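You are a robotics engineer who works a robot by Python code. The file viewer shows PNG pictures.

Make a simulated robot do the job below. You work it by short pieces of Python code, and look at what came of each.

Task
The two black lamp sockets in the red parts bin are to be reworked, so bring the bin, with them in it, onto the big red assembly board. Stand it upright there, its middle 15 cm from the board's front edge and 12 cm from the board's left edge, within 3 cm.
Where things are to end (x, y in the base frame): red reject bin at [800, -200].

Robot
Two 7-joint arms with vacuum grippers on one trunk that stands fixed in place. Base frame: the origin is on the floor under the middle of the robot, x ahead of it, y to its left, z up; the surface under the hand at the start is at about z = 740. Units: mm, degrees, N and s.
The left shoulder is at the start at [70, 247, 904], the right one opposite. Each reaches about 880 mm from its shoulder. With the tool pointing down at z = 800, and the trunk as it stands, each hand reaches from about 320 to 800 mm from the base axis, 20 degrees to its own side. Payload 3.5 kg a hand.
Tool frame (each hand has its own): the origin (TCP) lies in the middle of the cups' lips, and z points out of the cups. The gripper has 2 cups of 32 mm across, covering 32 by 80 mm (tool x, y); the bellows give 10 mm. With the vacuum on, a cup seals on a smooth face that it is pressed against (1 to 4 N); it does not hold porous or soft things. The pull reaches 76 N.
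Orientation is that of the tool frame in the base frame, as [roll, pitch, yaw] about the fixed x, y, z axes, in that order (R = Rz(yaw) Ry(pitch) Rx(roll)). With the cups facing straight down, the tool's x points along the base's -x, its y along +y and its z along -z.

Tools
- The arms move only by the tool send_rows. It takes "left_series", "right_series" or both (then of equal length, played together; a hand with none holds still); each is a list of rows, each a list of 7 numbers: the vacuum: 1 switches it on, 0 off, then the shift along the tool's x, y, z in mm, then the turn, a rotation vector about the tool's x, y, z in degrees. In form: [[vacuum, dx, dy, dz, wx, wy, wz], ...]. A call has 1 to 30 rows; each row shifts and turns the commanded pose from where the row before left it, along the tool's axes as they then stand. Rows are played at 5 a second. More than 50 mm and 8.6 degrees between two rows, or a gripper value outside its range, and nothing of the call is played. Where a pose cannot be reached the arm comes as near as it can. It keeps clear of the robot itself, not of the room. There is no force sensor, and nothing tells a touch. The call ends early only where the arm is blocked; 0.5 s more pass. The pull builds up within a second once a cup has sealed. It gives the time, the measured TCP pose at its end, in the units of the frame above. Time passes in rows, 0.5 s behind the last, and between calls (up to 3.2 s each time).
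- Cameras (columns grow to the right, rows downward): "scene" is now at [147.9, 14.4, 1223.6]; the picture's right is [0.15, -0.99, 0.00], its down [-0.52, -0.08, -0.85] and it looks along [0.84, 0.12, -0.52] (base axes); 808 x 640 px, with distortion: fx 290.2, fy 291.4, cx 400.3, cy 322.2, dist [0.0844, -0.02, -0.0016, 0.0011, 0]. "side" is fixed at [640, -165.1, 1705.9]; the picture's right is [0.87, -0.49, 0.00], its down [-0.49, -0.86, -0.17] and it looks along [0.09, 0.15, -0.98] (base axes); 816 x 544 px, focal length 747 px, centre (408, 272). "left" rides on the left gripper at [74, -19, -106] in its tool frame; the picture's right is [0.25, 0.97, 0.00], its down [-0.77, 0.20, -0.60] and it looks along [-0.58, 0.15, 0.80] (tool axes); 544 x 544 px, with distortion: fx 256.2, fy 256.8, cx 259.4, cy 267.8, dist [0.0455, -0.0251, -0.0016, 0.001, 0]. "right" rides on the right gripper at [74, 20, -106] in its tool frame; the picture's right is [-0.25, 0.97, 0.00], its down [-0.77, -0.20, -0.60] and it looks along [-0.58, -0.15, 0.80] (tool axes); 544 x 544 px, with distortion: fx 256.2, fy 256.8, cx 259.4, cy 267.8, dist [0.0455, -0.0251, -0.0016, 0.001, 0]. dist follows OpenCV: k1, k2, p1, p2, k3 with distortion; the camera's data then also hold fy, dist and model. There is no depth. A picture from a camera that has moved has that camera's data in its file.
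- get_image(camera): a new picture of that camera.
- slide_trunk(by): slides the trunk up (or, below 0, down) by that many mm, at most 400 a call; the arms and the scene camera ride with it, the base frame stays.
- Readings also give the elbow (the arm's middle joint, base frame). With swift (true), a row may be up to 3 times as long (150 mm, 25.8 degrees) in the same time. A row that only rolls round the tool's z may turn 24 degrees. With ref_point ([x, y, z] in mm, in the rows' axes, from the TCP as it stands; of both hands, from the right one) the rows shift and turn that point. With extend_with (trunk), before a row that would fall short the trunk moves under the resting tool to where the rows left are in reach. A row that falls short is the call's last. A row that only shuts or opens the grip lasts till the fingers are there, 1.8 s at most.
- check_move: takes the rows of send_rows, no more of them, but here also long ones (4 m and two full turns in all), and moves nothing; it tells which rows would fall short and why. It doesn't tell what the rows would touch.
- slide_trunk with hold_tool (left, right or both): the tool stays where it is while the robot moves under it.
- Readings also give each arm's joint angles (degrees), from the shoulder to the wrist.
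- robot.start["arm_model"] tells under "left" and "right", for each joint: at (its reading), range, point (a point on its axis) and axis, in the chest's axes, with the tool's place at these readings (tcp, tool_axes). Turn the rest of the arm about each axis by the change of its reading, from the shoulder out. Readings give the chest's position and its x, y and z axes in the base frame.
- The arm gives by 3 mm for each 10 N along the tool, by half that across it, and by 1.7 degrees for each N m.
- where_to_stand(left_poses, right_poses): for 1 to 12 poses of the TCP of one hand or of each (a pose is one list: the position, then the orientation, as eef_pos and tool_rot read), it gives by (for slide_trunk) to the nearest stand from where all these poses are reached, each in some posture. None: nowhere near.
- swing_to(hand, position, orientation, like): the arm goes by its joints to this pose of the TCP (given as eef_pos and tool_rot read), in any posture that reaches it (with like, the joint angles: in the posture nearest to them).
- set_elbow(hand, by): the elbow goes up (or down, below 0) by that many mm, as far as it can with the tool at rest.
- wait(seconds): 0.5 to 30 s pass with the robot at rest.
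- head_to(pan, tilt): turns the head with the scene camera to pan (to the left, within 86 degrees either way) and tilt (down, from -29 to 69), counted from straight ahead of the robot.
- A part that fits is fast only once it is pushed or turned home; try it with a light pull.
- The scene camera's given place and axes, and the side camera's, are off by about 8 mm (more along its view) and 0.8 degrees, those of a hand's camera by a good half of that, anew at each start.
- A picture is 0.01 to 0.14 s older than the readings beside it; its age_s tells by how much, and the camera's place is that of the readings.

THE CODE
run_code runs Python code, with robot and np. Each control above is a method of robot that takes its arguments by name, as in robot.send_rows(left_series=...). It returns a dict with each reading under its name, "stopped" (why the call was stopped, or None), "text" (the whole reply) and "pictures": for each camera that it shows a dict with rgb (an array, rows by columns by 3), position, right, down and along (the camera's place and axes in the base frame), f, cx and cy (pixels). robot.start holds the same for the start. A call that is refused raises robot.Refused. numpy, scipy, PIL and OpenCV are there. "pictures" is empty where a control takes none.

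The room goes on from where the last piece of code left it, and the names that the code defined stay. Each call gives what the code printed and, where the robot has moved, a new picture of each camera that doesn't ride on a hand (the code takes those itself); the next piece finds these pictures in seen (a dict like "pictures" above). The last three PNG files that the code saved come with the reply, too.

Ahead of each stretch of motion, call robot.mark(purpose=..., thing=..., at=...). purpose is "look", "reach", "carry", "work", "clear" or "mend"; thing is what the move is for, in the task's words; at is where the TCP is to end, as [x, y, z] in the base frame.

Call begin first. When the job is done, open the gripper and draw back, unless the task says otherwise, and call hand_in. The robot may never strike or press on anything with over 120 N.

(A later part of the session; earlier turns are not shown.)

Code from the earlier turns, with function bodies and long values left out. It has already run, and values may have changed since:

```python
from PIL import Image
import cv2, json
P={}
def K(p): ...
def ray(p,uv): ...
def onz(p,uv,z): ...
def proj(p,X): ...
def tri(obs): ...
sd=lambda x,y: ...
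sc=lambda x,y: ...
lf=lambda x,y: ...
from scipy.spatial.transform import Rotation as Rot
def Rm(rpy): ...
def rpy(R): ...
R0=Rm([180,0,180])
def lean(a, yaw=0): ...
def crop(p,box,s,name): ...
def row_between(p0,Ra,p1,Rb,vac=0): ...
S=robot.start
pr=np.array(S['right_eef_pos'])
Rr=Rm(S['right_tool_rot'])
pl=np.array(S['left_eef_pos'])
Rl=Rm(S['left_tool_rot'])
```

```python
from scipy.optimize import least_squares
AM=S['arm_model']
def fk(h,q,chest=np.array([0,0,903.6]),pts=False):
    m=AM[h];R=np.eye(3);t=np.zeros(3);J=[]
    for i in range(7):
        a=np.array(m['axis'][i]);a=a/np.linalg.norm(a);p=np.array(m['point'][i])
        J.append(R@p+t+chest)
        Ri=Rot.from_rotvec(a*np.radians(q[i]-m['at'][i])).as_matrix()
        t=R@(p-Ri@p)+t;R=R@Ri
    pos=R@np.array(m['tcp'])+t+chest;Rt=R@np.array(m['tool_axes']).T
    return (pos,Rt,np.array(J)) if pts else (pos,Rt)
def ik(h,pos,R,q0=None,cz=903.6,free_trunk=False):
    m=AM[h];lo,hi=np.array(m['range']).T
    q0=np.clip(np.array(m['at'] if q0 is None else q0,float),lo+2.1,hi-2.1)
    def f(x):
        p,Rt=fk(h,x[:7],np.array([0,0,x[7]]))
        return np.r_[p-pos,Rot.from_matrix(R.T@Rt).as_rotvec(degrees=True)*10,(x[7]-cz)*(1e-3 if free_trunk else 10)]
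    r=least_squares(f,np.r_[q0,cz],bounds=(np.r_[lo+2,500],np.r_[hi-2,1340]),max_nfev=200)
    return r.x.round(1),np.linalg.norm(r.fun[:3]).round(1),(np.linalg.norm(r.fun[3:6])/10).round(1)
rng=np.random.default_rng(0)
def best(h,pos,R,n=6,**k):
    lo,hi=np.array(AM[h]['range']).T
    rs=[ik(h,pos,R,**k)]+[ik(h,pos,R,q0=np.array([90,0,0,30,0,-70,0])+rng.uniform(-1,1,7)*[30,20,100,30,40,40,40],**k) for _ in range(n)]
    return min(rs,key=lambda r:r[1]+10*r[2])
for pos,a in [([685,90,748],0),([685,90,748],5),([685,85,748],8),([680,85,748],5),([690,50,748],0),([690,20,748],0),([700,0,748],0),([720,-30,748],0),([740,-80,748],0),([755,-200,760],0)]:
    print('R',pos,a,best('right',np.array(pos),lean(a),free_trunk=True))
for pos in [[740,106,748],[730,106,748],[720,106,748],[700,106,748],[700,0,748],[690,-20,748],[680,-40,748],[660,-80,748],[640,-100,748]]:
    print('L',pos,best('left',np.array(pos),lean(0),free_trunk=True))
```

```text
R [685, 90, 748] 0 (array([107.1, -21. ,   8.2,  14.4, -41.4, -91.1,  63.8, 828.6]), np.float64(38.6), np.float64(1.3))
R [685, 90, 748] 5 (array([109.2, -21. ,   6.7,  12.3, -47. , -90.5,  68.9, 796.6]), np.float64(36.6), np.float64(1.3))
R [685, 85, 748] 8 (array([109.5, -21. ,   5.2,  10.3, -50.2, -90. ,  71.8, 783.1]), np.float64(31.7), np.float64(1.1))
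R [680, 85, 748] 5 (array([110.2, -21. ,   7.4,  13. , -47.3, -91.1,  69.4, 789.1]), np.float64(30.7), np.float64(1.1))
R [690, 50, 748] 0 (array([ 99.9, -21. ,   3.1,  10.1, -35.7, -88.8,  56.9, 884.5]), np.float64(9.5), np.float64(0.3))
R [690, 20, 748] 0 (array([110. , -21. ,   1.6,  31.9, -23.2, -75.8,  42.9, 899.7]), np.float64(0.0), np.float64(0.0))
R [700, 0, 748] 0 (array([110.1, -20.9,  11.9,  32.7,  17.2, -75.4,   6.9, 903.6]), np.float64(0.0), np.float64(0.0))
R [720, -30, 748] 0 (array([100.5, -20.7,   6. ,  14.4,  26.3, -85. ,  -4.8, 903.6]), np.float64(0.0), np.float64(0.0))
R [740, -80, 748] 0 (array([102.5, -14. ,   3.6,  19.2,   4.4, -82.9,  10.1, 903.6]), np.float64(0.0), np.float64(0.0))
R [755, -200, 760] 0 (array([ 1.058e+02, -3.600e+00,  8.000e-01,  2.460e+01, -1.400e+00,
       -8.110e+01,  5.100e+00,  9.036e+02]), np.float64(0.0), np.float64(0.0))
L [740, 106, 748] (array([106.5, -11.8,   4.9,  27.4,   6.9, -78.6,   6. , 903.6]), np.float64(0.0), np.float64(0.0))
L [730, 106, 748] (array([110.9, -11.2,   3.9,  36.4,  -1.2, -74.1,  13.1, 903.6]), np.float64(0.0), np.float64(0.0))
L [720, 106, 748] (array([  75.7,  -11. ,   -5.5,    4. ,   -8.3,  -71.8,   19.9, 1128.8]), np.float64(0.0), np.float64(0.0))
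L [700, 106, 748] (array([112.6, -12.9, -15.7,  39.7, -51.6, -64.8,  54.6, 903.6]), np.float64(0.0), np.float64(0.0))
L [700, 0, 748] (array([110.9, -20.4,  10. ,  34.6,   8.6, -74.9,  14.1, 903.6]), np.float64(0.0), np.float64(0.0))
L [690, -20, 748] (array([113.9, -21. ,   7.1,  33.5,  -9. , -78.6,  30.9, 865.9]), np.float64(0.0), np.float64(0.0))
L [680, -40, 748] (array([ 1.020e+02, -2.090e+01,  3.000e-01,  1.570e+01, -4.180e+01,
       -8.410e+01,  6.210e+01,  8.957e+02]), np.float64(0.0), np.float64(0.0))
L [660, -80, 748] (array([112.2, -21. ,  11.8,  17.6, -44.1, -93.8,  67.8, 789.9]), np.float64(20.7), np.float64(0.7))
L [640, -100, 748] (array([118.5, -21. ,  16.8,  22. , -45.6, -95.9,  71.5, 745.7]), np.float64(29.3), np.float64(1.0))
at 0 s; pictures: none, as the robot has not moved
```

```python
def C(o,s): return lambda x,y:(o[0]+x/s-.5,o[1]+y/s-.5)
s4=C((230,30),4);s2=C((0,0),2);c6=C((320,260),6);c3=C((220,40),3);h2=C((0,0),2)
OBS={
'tFL':dict(side=s4(143,470),scene=c6(225,452),left=h2(520,463)),
'tFR':dict(side=s4(378,890),scene=c6(630,490),left=h2(263,404)),
'tBL':dict(side=s4(818,113),scene=c6(353,187)),
'tBR':dict(side=s4(1063,510),scene=c6(660,207),left=h2(273,665),right=h2(1022,668)),
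'bFR':dict(side=s4(420,953),scene=c6(600,738),left=h2(335,343),right=h2(987,281)),
'fBL':dict(side=s4(797,297),scene=c6(372,403)),
's1':dict(side=s4(780,378),scene=c6(430,365)),
's2':dict(side=s4(873,530),scene=c6(553,375)),
'brdFL':dict(side=s2(767,686),scene=c6(897,740),left=h2(160,310),right=h2(791,347)),
'brdBL':dict(side=s2(1464,296),scene=c6(862,160),left=h2(218,733),right=h2(771,770)),
'nut':dict(side=s2(1074,377),scene=c6(714,365),right=h2(862,612)),
'r1':dict(side=s2(1345,455),scene=c6(963,252),left=h2(156,666),right=h2(724,719)),
'r2':dict(side=s2(1450,539),scene=c6(1102,237),left=h2(83,672)),
'T':dict(side=s2(465,182),scene=c3(258,980),left=h2(684,435)),
'tabFL':dict(side=s2(271,20),left=h2(928,405)),
'stain':dict(side=s2(743,868),right=h2(632,272),scene=c3(880,1124)),
'stain2':dict(side=s2(1262,992),right=h2(163,669),scene=c3(1113,932)),
}
b8=C((290,160),8);a8=C((560,200),8);cc6=C((0,20),6)
KN=[('scene',pl+[0,24,0],b8(340,920)),('scene',pl+[0,-24,0],b8(565,935)),('side',pl+[0,-24,0],cc6(1070,833)),
    ('scene',pr+[0,24,0],a8(175,860)),('scene',pr+[0,-24,0],a8(470,880)),('side',pr+[0,24,0],s2(764,970))]
def adj(p,d):
    q=dict(p);R=np.stack([p['right'],p['down'],p['along']],1);U,_,Vt=np.linalg.svd(R);R=U@Vt
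    q['position']=p['position']+R@d[:3];R=R@Rot.from_rotvec(d[3:],degrees=True).as_matrix()
    q['right'],q['down'],q['along']=R.T;return q
cams=['scene','side','left','right'];sig={'scene':[5,5,8,.5,.5,.5],'side':[5,5,8,.5,.5,.5],'left':[3,3,4,.3,.3,.3],'right':[3,3,4,.3,.3,.3]}
names=list(OBS)
X0=np.array([tri([(P[c],uv) for c,uv in OBS[n].items()])[0] for n in names])
def res(x):
    Q={c:adj(P[c],x[6*i:6*i+6]) for i,c in enumerate(cams)};X=x[24:].reshape(-1,3);r=[]
    for i,c in enumerate(cams): r+=list(x[6*i:6*i+6]/sig[c])
    for j,n in enumerate(names):
        for c,uv in OBS[n].items(): r+=list((proj(Q[c],X[j])[0]-uv)/.7)
    for c,Xk,uv in KN: r+=list((proj(Q[c],Xk)[0]-uv)/.8)
    return np.array(r)
sol=least_squares(res,np.r_[np.zeros(24),X0.ravel()],loss='soft_l1')
D={c:sol.x[6*i:6*i+6] for i,c in enumerate(cams)};Q={c:adj(P[c],D[c]) for c in cams}
for c in cams: print(c,D[c].round(2))
cov=np.linalg.inv(sol.jac.T@sol.jac);sg=np.sqrt(np.diag(cov))[24:].reshape(-1,3)
XX=dict(zip(names,sol.x[24:].reshape(-1,3)))
for j,n in enumerate(names): print(n,XX[n].round(1),sg[j].round(1),[round(float(np.linalg.norm(proj(Q[c],XX[n])[0]-uv)),1) for c,uv in OBS[n].items()])
print([(proj(Q[c],Xk)[0]-uv).round(1) for c,Xk,uv in KN])
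```

```text
scene [  2.72   5.02 -15.02  -0.22   0.27  -0.41]
side [ 1.83  1.58 -1.81  0.26  0.09 -0.11]
left [-3.81  0.54  6.47  0.11  0.01 -0.16]
right [-3.74 -8.12  5.74  0.09 -0.01  0.32]
tFL [644.3 178.5 865.7] [1.4 1.5 2.5] [0.1, 0.3, 0.2]
tFR [644.8  32.1 866.6] [1.3 1.1 2.5] [0.4, 1.5, 0.2]
tBL [874.4 179.1 864.5] [2.4 2.  3.7] [0.0, 0.0]
tBR [873.9  33.3 866.8] [2.2 1.5 3. ] [0.7, 0.4, 0.9, 0.8]
bFR [647.8  36.4 744.9] [1.7 1.3 3.2] [0.4, 0.8, 0.4, 0.9]
fBL [867.1 172.2 747.9] [2.8 2.3 4.6] [0.1, 0.2]
s1 [838.5 135.7 790.9] [2.4 1.9 4. ] [0.1, 0.1]
s2 [839.   76.5 790.8] [2.4 1.7 3.9] [0.0, 0.0]
brdFL [654.9 -80.2 752.2] [1.7 1.2 3.1] [0.7, 0.7, 0.6, 0.3]
brdBL [1186.2  -82.9  756.8] [5.  1.9 4.7] [0.1, 0.3, 0.1, 0.5]
nut [933.7  -1.1 746.3] [3.  1.7 4. ] [0.2, 0.4, 0.1]
r1 [1055.4 -135.7  761.3] [3.7 1.7 4.2] [0.1, 0.2, 0.2, 0.5]
r2 [1083.3 -215.2  763.4] [4.1 2.  4.6] [0.3, 0.1, 0.4]
T [642.7 313.3 761.9] [2.  2.5 3.8] [0.2, 0.2, 0.1]
tabFL [579.1 500.2 738.9] [2.1 6.4 8. ] [0.0, 0.0]
stain [ 586.1 -172.5  744.4] [1.6 1.5 3.6] [0.5, 0.3, 4.2]
stain2 [ 826.5 -393.3  764.7] [ 3.2  3.8 11.5] [0.4, 135.8, 2.1]
[array([ 0.3, -0. ]), array([0.3, 0.1]), array([-0.2, -0.2]), array([0.4, 0.4]), array([-1.9,  0.2]), array([0.2, 0.6])]
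at 0 s; pictures: none, as the robot has not moved
```

```python
OBS['stain2'].pop('scene'); OBS['stain'].pop('scene')
X0=np.array([tri([(Q[c],uv) for c,uv in OBS[n].items()])[0] for n in names])
sol=least_squares(res,np.r_[np.zeros(24),X0.ravel()],loss='soft_l1')
D={c:sol.x[6*i:6*i+6] for i,c in enumerate(cams)};Q={c:adj(P[c],D[c]) for c in cams}
for c in cams: print(c,D[c].round(2))
XX=dict(zip(names,sol.x[24:].reshape(-1,3)))
for n in names: print(n,XX[n].round(1))
from PIL import ImageDraw
def overlay(p,box,s,curves,name):
    im=Image.fromarray(p['rgb']).crop(box); im=im.resize((im.width*s,im.height*s),Image.BICUBIC);d=ImageDraw.Draw(im)
    for X,col in curves:
        uv=(proj(p,X)+.5-box[:2])*s
        d.line([tuple(u) for u in uv],fill=col,width=1)
    im.save(name)
th=np.linspace(0,2*np.pi,50)
def circ(c,r,R=np.eye(3)): return np.array(c)+(R@np.stack([r*np.cos(th),r*np.sin(th),0*th])).T
_,_,J=fk('left',S['left_joint angles'],pts=True);print(J.round(0))
cv=[(circ(pl+[0,24,0],16),'yellow'),(circ(pl+[0,-24,0],16),'yellow'),(circ(pl+[0,0,62],26),'yellow'),(circ(pl+[0,0,135],35),'yellow'),(circ(J[4]+[0,0,-50],35),'red'),(circ(J[4]+[0,0,-40],45),'cyan')]
overlay(Q['scene'],(250,40,410,300),5,cv,'a.png')
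overlay(Q['side'],(0,0,220,200),5,cv,'b.png')
# front wall of bin
for nm,a,b in [('lipL',c6(260,575),h2(503,424)),('lipR',c6(585,597),h2(315,374))]:
    print(nm,tri([(Q['scene'],a),(Q['left'],b)]))
```

```text
scene [  1.75   5.96 -12.62  -0.06   0.36  -0.28]
side [ 1.46  1.18 -2.91  0.23  0.13 -0.13]
left [-4.27  0.95  5.66  0.04 -0.01 -0.17]
right [-3.18 -4.76  2.13  0.14 -0.26 -0.02]
tFL [644.4 177.9 867.2]
tFR [644.9  31.8 867.9]
tBL [874.2 178.4 866.3]
tBR [873.6  33.1 868.8]
bFR [647.9  36.1 746.2]
fBL [866.9 171.3 750.2]
s1 [838.3 135.1 792.7]
s2 [839.   76.  792.4]
brdFL [655.3 -80.6 753.4]
brdBL [1185.9  -83.2  758.8]
nut [933.7  -1.5 748. ]
r1 [1055.3 -136.   763.4]
r2 [1083.4 -215.5  765. ]
T [642.6 312.  764.6]
tabFL [579.2 498.3 741.6]
stain [ 586.3 -173.7  745. ]
stain2 [ 813.  -377.6  833.7]
[[  70.  174.  904.]
 [  70.  247.  904.]
 [ 111.  240. 1002.]
 [ 237.  218. 1220.]
 [ 490.  171. 1233.]
 [ 567.  163. 1228.]
 [ 567.  163. 1173.]]
lipL (array([648.4, 168. , 809.7]), [1.0, 1.0])
lipR (array([643.3,  43.8, 817.8]), [0.2, 0.2])
at 0 s; pictures: a.png, b.png
```

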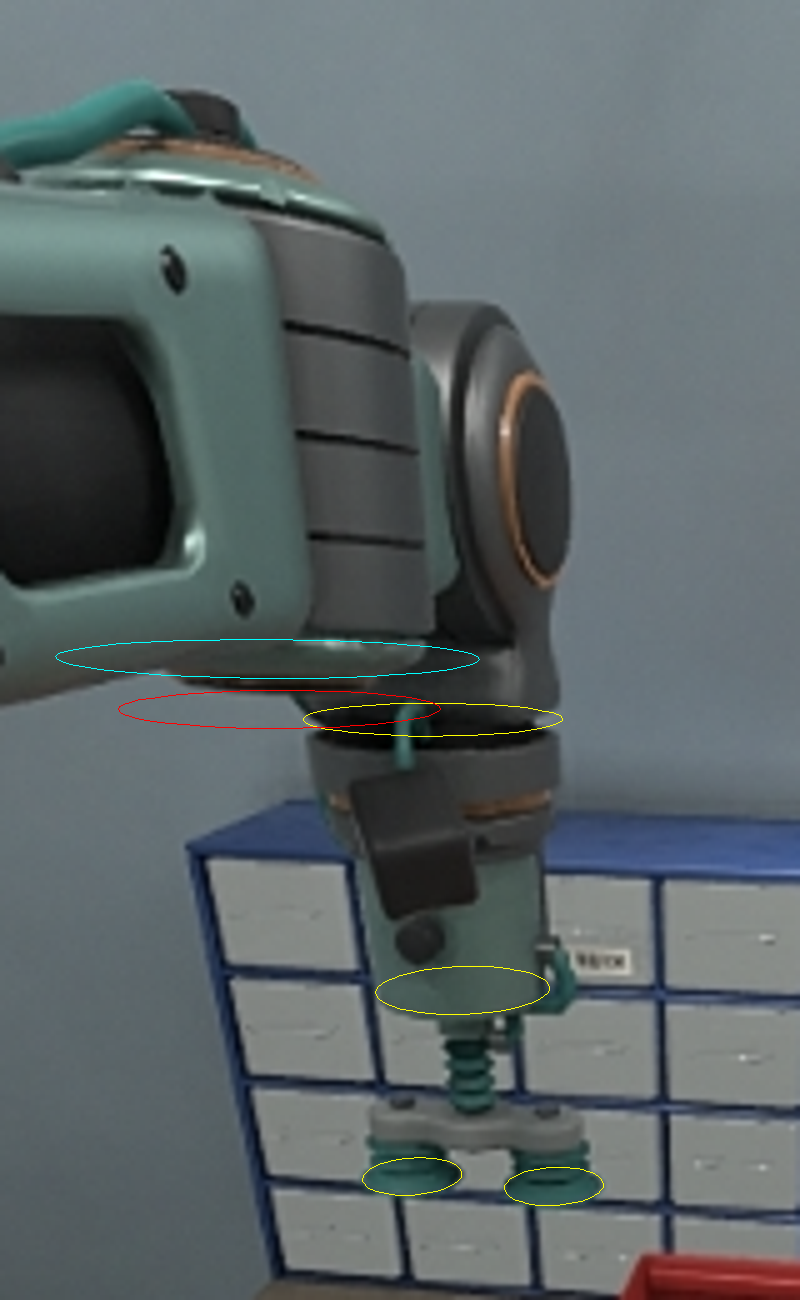

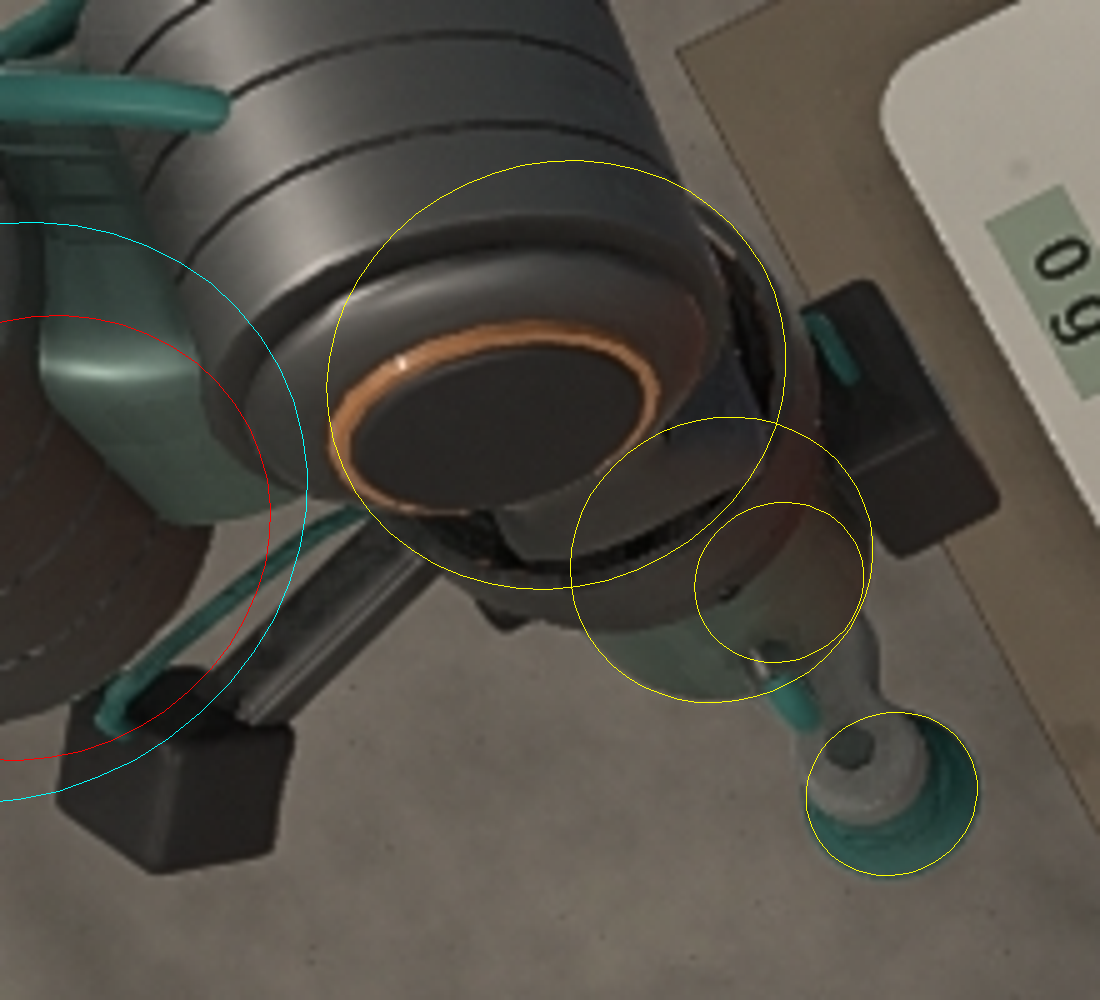

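```python
from scipy.interpolate import CubicSpline, PchipInterpolator
CMD={'left':[pl.copy(),Rl.copy()],'right':[pr.copy(),Rr.copy()]}
def path(p0,way,n,ease=True):
    W=np.array([p0]+list(way),float);s=np.r_[0,np.cumsum(np.linalg.norm(np.diff(W,axis=0),axis=1))]
    f=PchipInterpolator(s,W) if len(W)>2 else (lambda u:W[0]+np.outer(u/s[-1],W[1]-W[0]))
    u=np.linspace(0,s[-1],400);Pd=f(u);L=np.r_[0,np.cumsum(np.linalg.norm(np.diff(Pd,axis=0),axis=1))]
    t=(np.arange(n)+.5)/n
    v=np.minimum(1,np.minimum(t,1-t)/.3)**.9 if ease else np.ones(n)
    a=np.cumsum(v)/v.sum()
    return np.stack([np.interp(a*L[-1],L,Pd[:,k]) for k in range(3)],1),a
def mkrows(h,way,n,vac,Rend=None,ease=True,start=None):
    p,R=CMD[h] if start is None else start
    Rend=R if Rend is None else Rend
    pts,a=path(p,way,n,ease);w=Rot.from_matrix(R.T@Rend).as_rotvec();rows=[];Ra=R
    for X,ai in zip(pts,a):
        Rb=R@Rot.from_rotvec(w*ai).as_matrix();rows.append(row_between(p,Ra,X,Rb,vac));p,Ra=X,Rb
    return rows,[p.copy(),Ra.copy()],pts
def show(r,hs=('left','right')):
    print('t',r.get('time'),'stopped',r['stopped'],'chest',r.get('chest position'))
    for h in hs: print(h,r[h+'_eef_pos'],r[h+'_tool_rot'],'cmd',CMD[h][0].round(1),r[h+'_joint angles'])
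rows,end,pts=mkrows('left',[[665,118,930],[722,105,845],[738,105,775]],11,0,R0)
print(pts.round(0),max(np.linalg.norm(r[1:4]) for r in rows))
ck=robot.check_move(left_series=rows+[[0,0,0,38,0,0,0]]);print(ck['text'])
if 'every row' in ck['text']:
    robot.mark(purpose='reach',thing='red parts bin',at=[738,105,744])
    r=robot.send_rows(left_series=rows);CMD['left']=end;show(r);print(r['text'])
    L1=robot.get_image(camera='left')['pictures']['left']
    crop(L1,(0,0,544,544),2,'left.png')
```

```text
[[ 572.  159. 1033.]
 [ 586.  152. 1020.]
 [ 607.  141.  998.]
 [ 634.  129.  968.]
 [ 659.  120.  937.]
 [ 685.  112.  905.]
 [ 709.  107.  872.]
 [ 726.  105.  834.]
 [ 734.  105.  803.]
 [ 737.  105.  783.]
 [ 738.  105.  775.]] 41.54285738848497
every row is in reach
t 2.7 stopped None chest [0.1, -0.1, 903.6]
left [739.9, 106.4, 775.2] [-180.0, 0.0, 180.0] cmd [738. 105. 775.] [109.0, -11.6, 4.7, 27.9, 4.4, -80.7, 8.1]
right [587.0, -240.9, 999.7] [-180.0, 0.1, 179.9] cmd [ 586.8 -240.9  999.9] [153.8, 0.4, 5.3, 72.9, 17.0, -80.7, -12.1]
time: 2.7
left_eef_pos: [739.9, 106.4, 775.2]
left_tool_rot: [-180.0, 0.0, 180.0]
left_joint angles: [109.0, -11.6, 4.7, 27.9, 4.4, -80.7, 8.1]
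left_elbow: [409.7, 175.6, 987.1]
right_eef_pos: [587.0, -240.9, 999.7]
right_tool_rot: [-180.0, 0.1, 179.9]
right_joint angles: [153.8, 0.4, 5.3, 72.9, 17.0, -80.7, -12.1]
right_elbow: [254.1, -244.5, 1212.5]
left joints allow a turn about the tool's z of: [210.0, -180.0]
trunk travel left (down, up): [-400.0, 440.0]
chest position: [0.1, -0.1, 903.6]
chest axes: [[1.0, 0.0, -0.0002], [0.0, 1.0, 0.0], [0.0002, 0.0, 1.0]]
head pan, tilt: [8.4, 31.5]
at 3 s; pictures: scene, side, left.png
```

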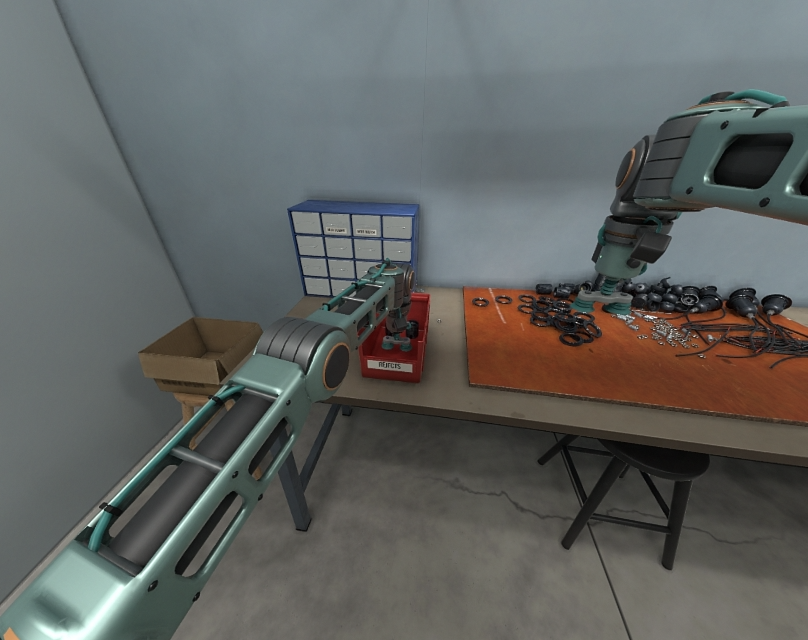

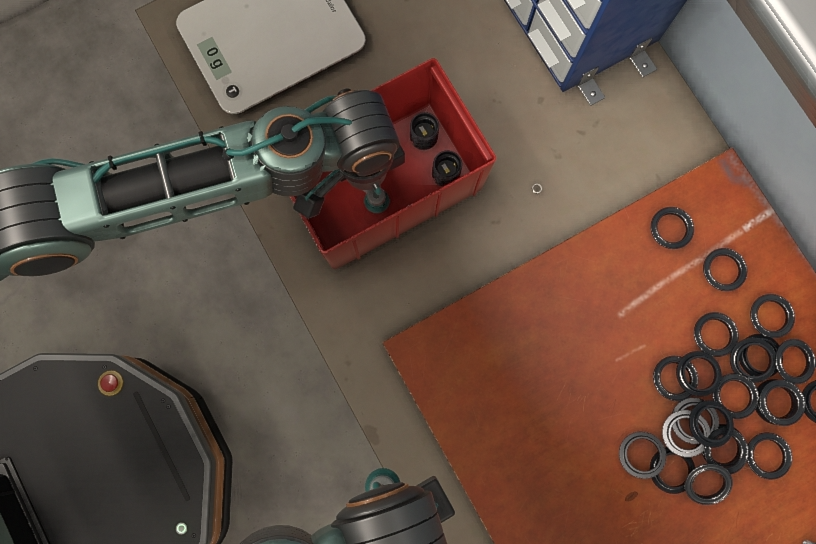

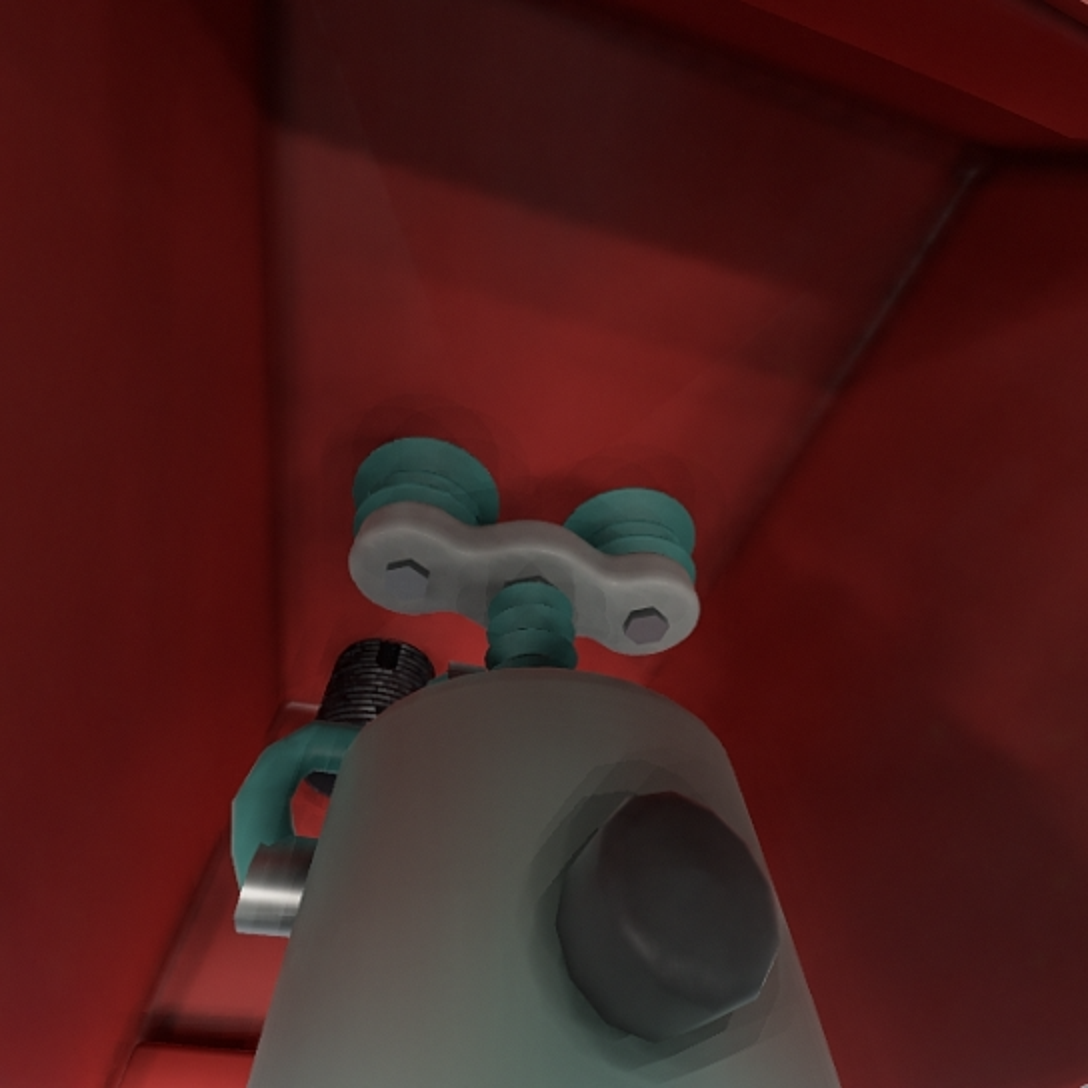

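```python
L1a=adj(L1,D['left'])
for cam,nm in ((L1,'raw'),(L1a,'adj')):
  for z in (740,744,748,752):
    print(nm,z,[onz(cam,h2(*uv),z)[:2].round(1).tolist() for uv in [(985,160),(288,703),(272,300),(850,365)]])
print(tri([(L1a,h2(288,703)),(Q['scene'],c6(622,424))]))
# cup lips in the hand camera
tcp=np.array(r['left_eef_pos'])
overlay(L1a,(150,190,380,350),5,[(circ(tcp+[0,24,0],16),'yellow'),(circ(tcp+[0,-24,0],16),'yellow')],'a.png')
overlay(L1,(150,190,380,350),5,[(circ(tcp+[0,24,0],16),'yellow'),(circ(tcp+[0,-24,0],16),'yellow')],'b.png')
```

```text
raw 740 [[641.2, 186.7], [885.0, 35.7], [710.1, 33.9], [687.9, 186.2]]
raw 744 [[641.8, 183.9], [878.7, 37.1], [708.8, 35.4], [687.2, 183.3]]
raw 748 [[642.5, 181.1], [872.4, 38.6], [707.4, 36.9], [686.5, 180.5]]
raw 752 [[643.1, 178.3], [866.2, 40.0], [706.1, 38.4], [685.8, 177.7]]
adj 740 [[646.7, 180.4], [884.1, 34.2], [714.0, 32.1], [692.0, 179.9]]
adj 744 [[647.3, 177.6], [877.8, 35.6], [712.7, 33.6], [691.3, 177.1]]
adj 748 [[648.0, 174.8], [871.5, 37.1], [711.4, 35.1], [690.7, 174.3]]
adj 752 [[648.6, 172.0], [865.3, 38.5], [710.0, 36.6], [690.0, 171.5]]
(array([846.6,  42.8, 763.6]), [0.2, 0.2])
at 3 s; pictures: a.png, b.png
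```

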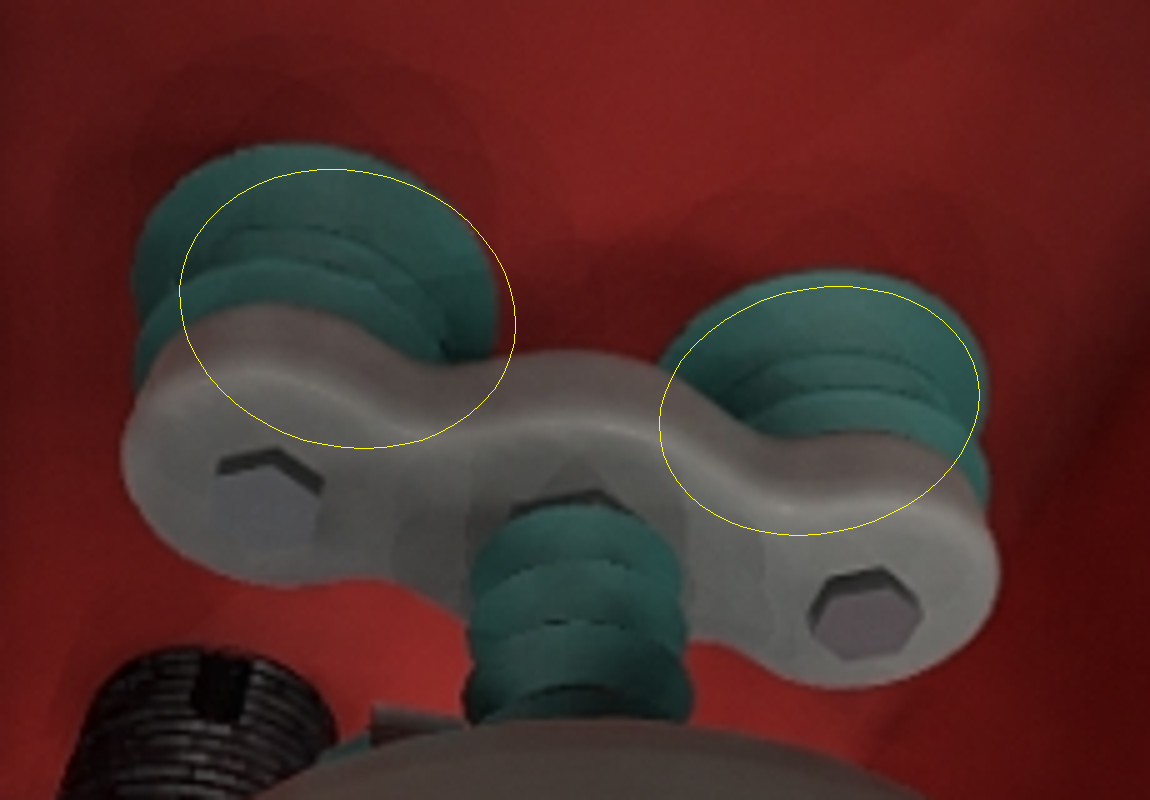

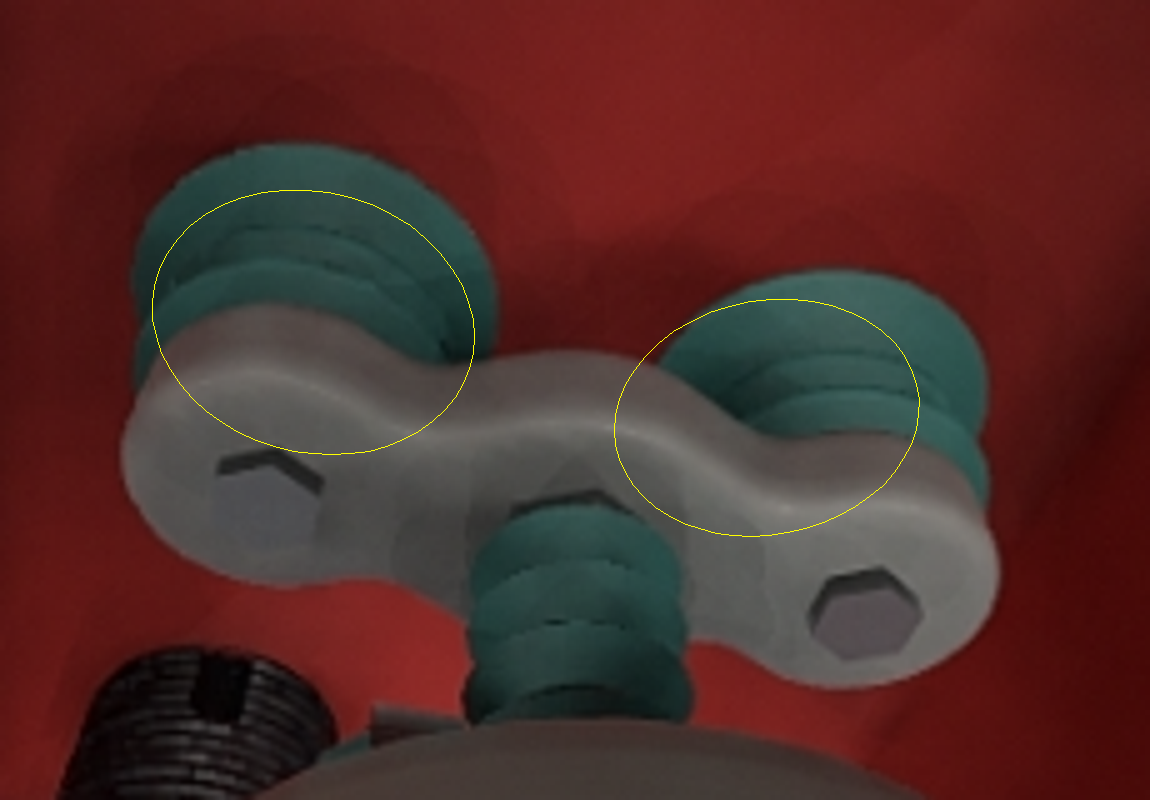

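```python
robot.mark(purpose='reach',thing='red parts bin',at=[738,105,740])
rows=[[0,0,0,12,0,0,0],[1,0,0,12,0,0,0],[1,0,0,7,0,0,0],[1,0,0,4,0,0,0],[1,0,0,0,0,0,0],[1,0,0,0,0,0,0]]
r=robot.send_rows(left_series=rows);CMD['left'][0]=CMD['left'][0]+[0,0,-35];show(r);print(r['text'])
L2=robot.get_image(camera='left')['pictures']['left']
crop(L2,(0,0,544,544),2,'left.png')
```

```text
t 4.1 stopped None chest [-1.6, 0.7, 904.0]
left [736.8, 105.1, 744.1] [-180.0, -0.1, 180.0] cmd [738. 105. 740.] [107.1, -11.6, 4.6, 29.5, 4.5, -77.3, 8.1]
right [586.5, -241.4, 1000.7] [-180.0, 0.2, 179.9] cmd [ 586.8 -240.9  999.9] [153.8, 0.4, 5.3, 72.9, 17.0, -80.7, -12.1]
time: 4.1
left_eef_pos: [736.8, 105.1, 744.1]
left_tool_rot: [-180.0, -0.1, 180.0]
left_joint angles: [107.1, -11.6, 4.6, 29.5, 4.5, -77.3, 8.1]
left_elbow: [413.4, 171.7, 978.5]
right_eef_pos: [586.5, -241.4, 1000.7]
right_tool_rot: [-180.0, 0.2, 179.9]
right_joint angles: [153.8, 0.4, 5.3, 72.9, 17.0, -80.7, -12.1]
right_elbow: [254.1, -244.5, 1212.5]
left joints allow a turn about the tool's z of: [210.0, -190.0]
trunk travel left (down, up): [-400.0, 440.0]
chest position: [-1.6, 0.7, 904.0]
chest axes: [[1.0, 0.0, 0.0011], [0.0, 1.0, 0.0003], [-0.0011, -0.0003, 1.0]]
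head pan, tilt: [8.4, 31.5]
at 4 s; pictures: scene, side, left.png
```

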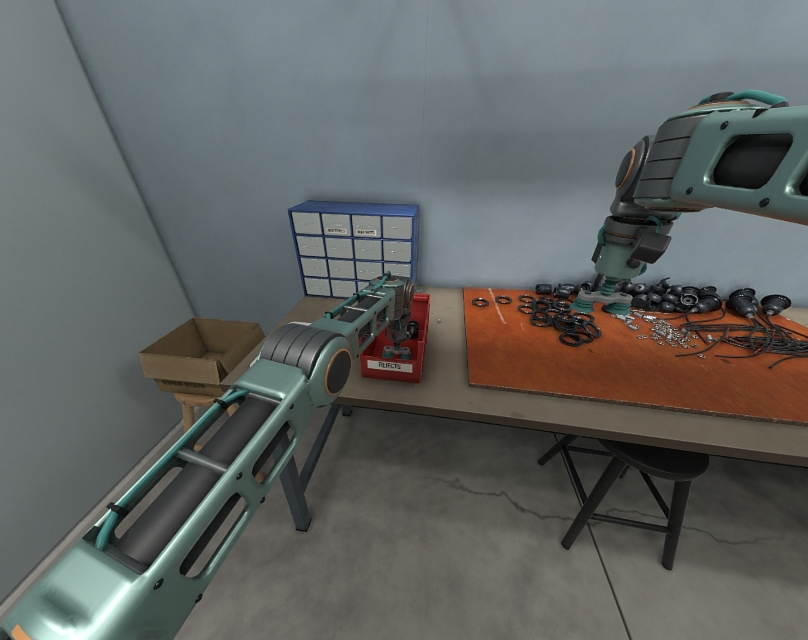

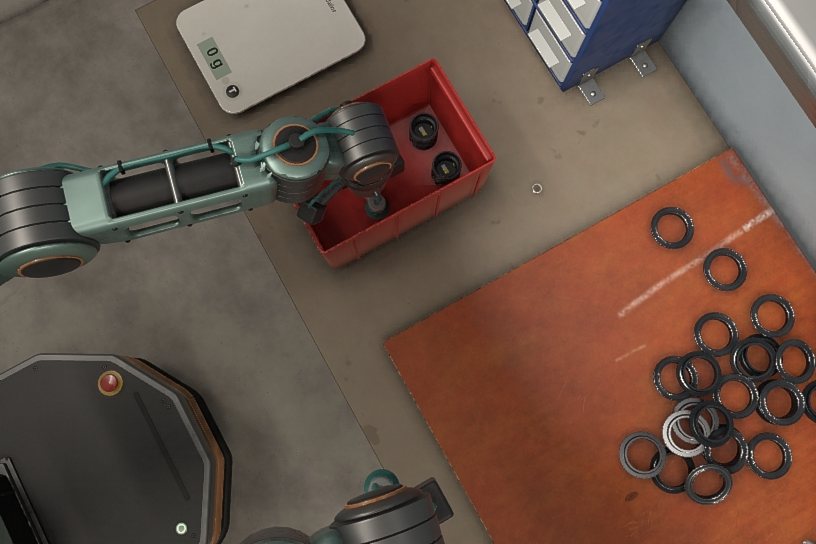

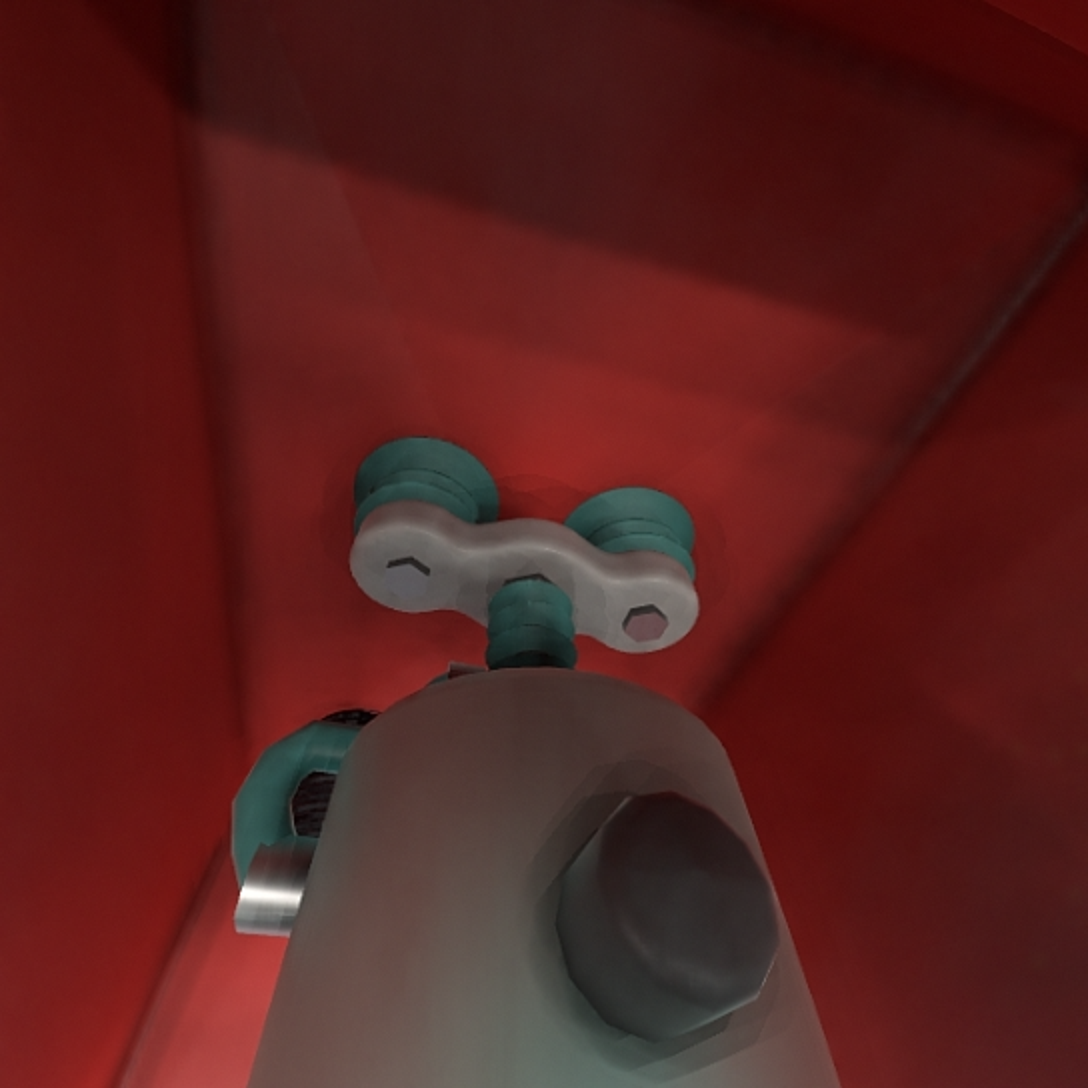

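```python
rows1,end1,_=mkrows('left',[[736,103,766]],4,1)
rows2,end2,pts=mkrows('left',[[722,60,770],[702,8,764],[700,4,743]],10,1,start=end1)
print(pts.round(0))
ck=robot.check_move(left_series=rows1+rows2);print(ck['text'])
for pos in ([677,-3,744],[660,-8,885],[756,-207,780],[756,-207,756]): print(pos,ik('right',np.array(pos),R0,q0=[110,-15,5,40,0,-75,15]))
if 'every row' in ck['text']:
    robot.mark(purpose='carry',thing='red parts bin',at=[700,4,744])
    r=robot.send_rows(left_series=rows1);CMD['left']=end1;show(r)
    L3=robot.get_image(camera='left')['pictures']['left']
    crop(L3,(0,0,544,544),2,'left.png')
    crop(robot.get_image(camera='scene')['pictures']['scene'],(320,260,520,420),6,'scene.png')
```

```text
[[735. 100. 767.]
 [732.  91. 768.]
 [728.  77. 769.]
 [722.  61. 770.]
 [716.  45. 770.]
 [710.  29. 768.]
 [704.  13. 766.]
 [701.   5. 756.]
 [700.   4. 746.]
 [700.   4. 743.]]
every row is in reach
[677, -3, 744] (array([118. , -19.3,  11.2,  49. ,   2.8, -67.3,  19.7, 903.6]), np.float64(0.5), np.float64(0.0))
[660, -8, 885] (array([ 1.296e+02, -1.730e+01,  1.400e+01,  4.650e+01,  6.000e-01,
       -8.100e+01,  2.150e+01,  9.036e+02]), np.float64(0.1), np.float64(0.0))
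[756, -207, 780] (array([ 1.040e+02, -1.900e+00, -4.000e-01,  1.760e+01, -1.340e+01,
       -8.630e+01,  1.510e+01,  9.036e+02]), np.float64(0.0), np.float64(0.0))
[756, -207, 756] (array([ 1.052e+02, -3.200e+00,  8.000e-01,  2.430e+01, -1.000e-01,
       -8.100e+01,  3.400e+00,  9.036e+02]), np.float64(0.0), np.float64(0.0))
t 5.3 stopped None chest [-0.8, 0.5, 903.7]
left [735.4, 102.8, 765.4] [-180.0, -0.3, -180.0] cmd [736. 103. 766.] [108.8, -11.8, 4.9, 29.2, 4.5, -79.5, 8.3]
right [587.9, -241.8, 999.2] [-180.0, 0.1, 179.9] cmd [ 586.8 -240.9  999.9] [153.8, 0.4, 5.3, 72.8, 17.0, -80.7, -12.1]
at 5 s; pictures: scene, side, left.png, scene.png
```

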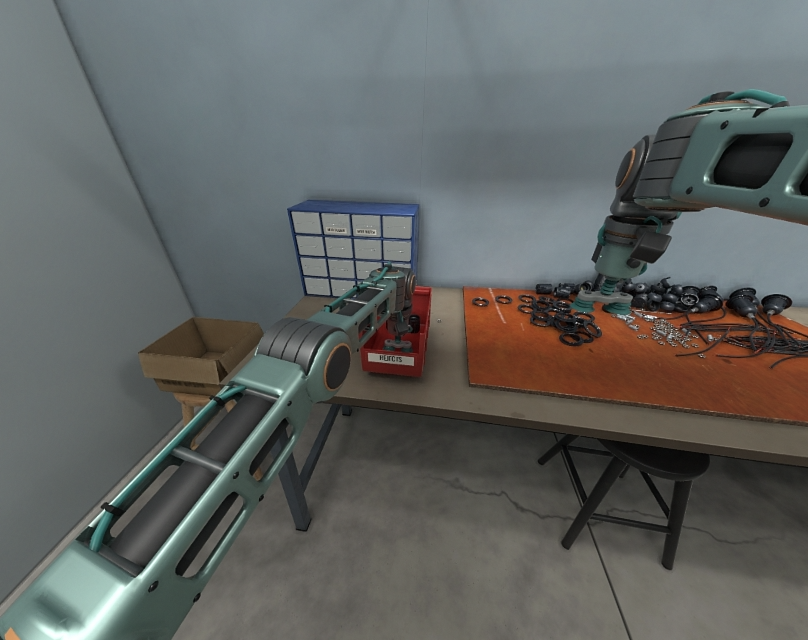

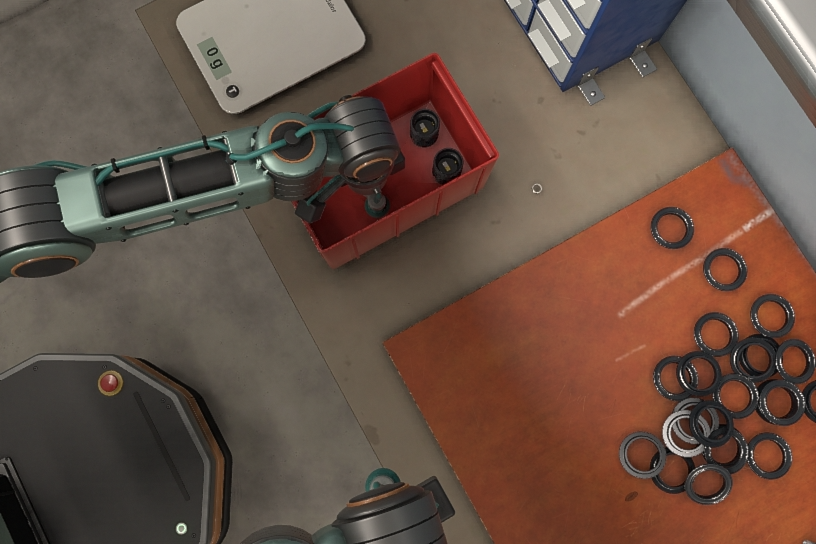

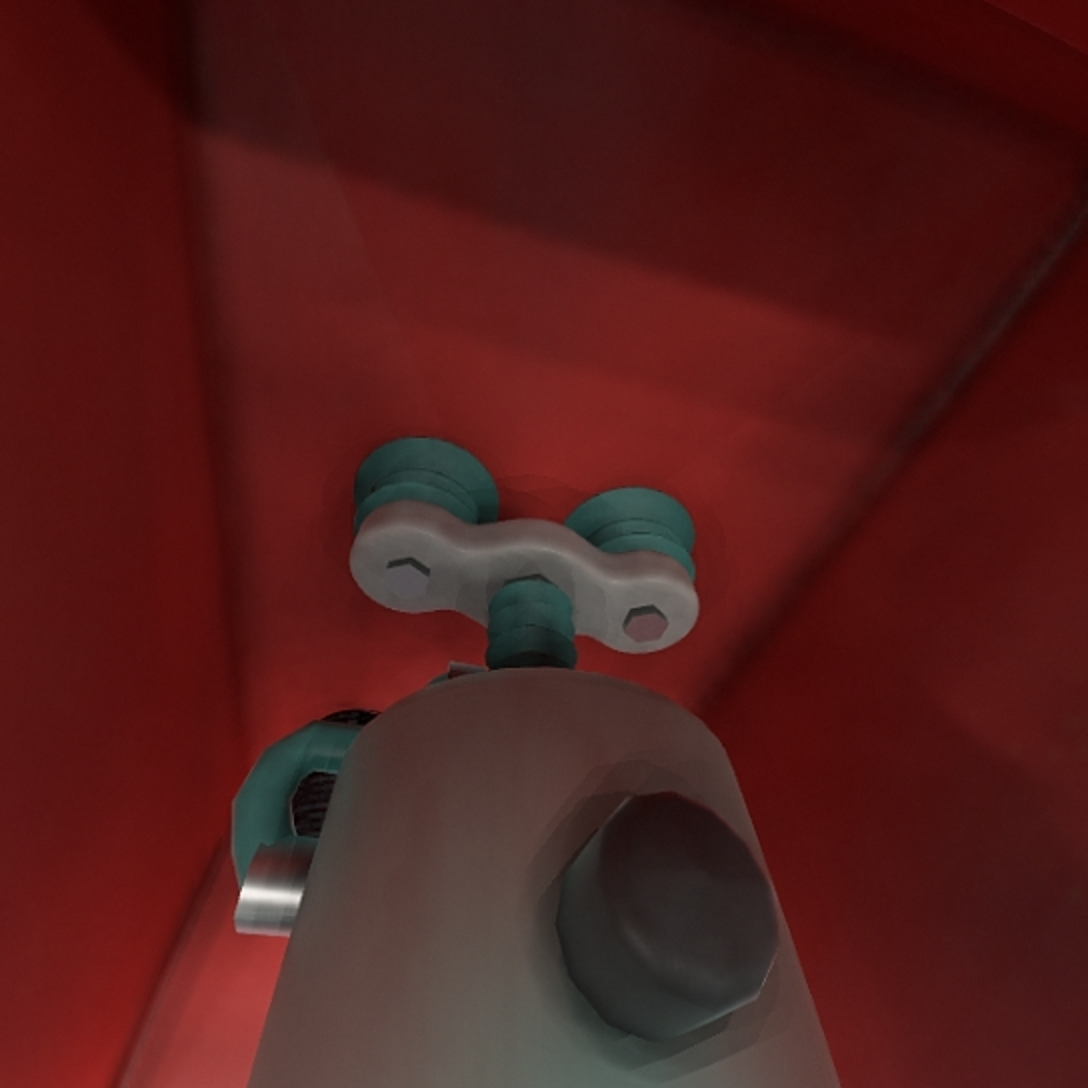

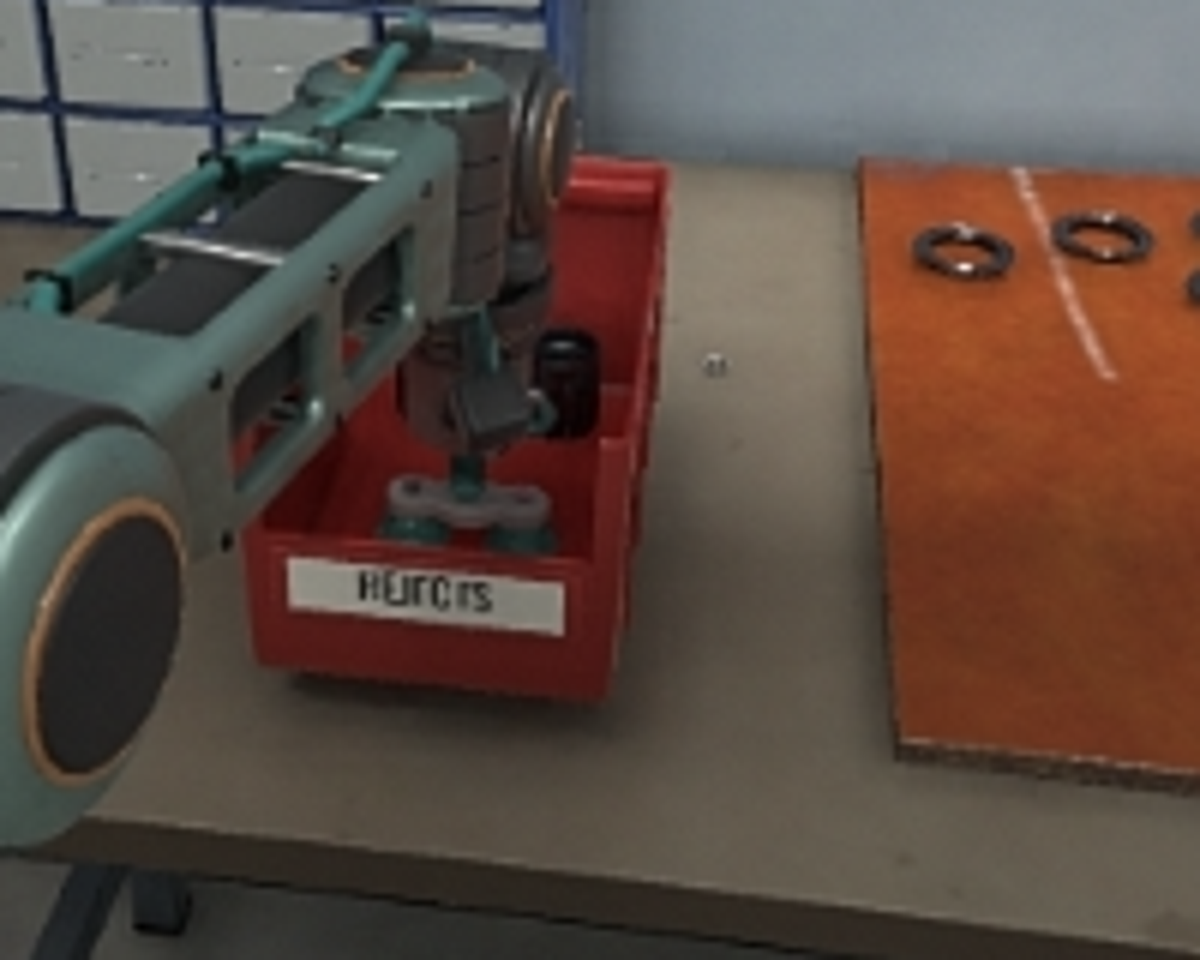

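```python
rows2,end2,pts=mkrows('left',[[722,60,768],[702,8,762],[700,4,743]],11,1)
robot.mark(purpose='carry',thing='red parts bin',at=[700,4,744])
r=robot.send_rows(left_series=rows2);CMD['left']=end2;show(r)
crop(robot.get_image(camera='scene')['pictures']['scene'],(340,260,540,420),6,'scene.png')
```

```text
t 7.9 stopped None chest [-1.2, 0.5, 903.9]
left [699.5, 5.1, 745.4] [180.0, 0.1, -180.0] cmd [700.   4. 743.] [111.4, -19.9, 10.0, 36.1, 8.4, -73.7, 14.0]
right [587.5, -241.8, 999.3] [-180.0, 0.1, 179.9] cmd [ 586.8 -240.9  999.9] [153.8, 0.4, 5.3, 72.9, 17.0, -80.7, -12.1]
at 8 s; pictures: scene, side, scene.png
```

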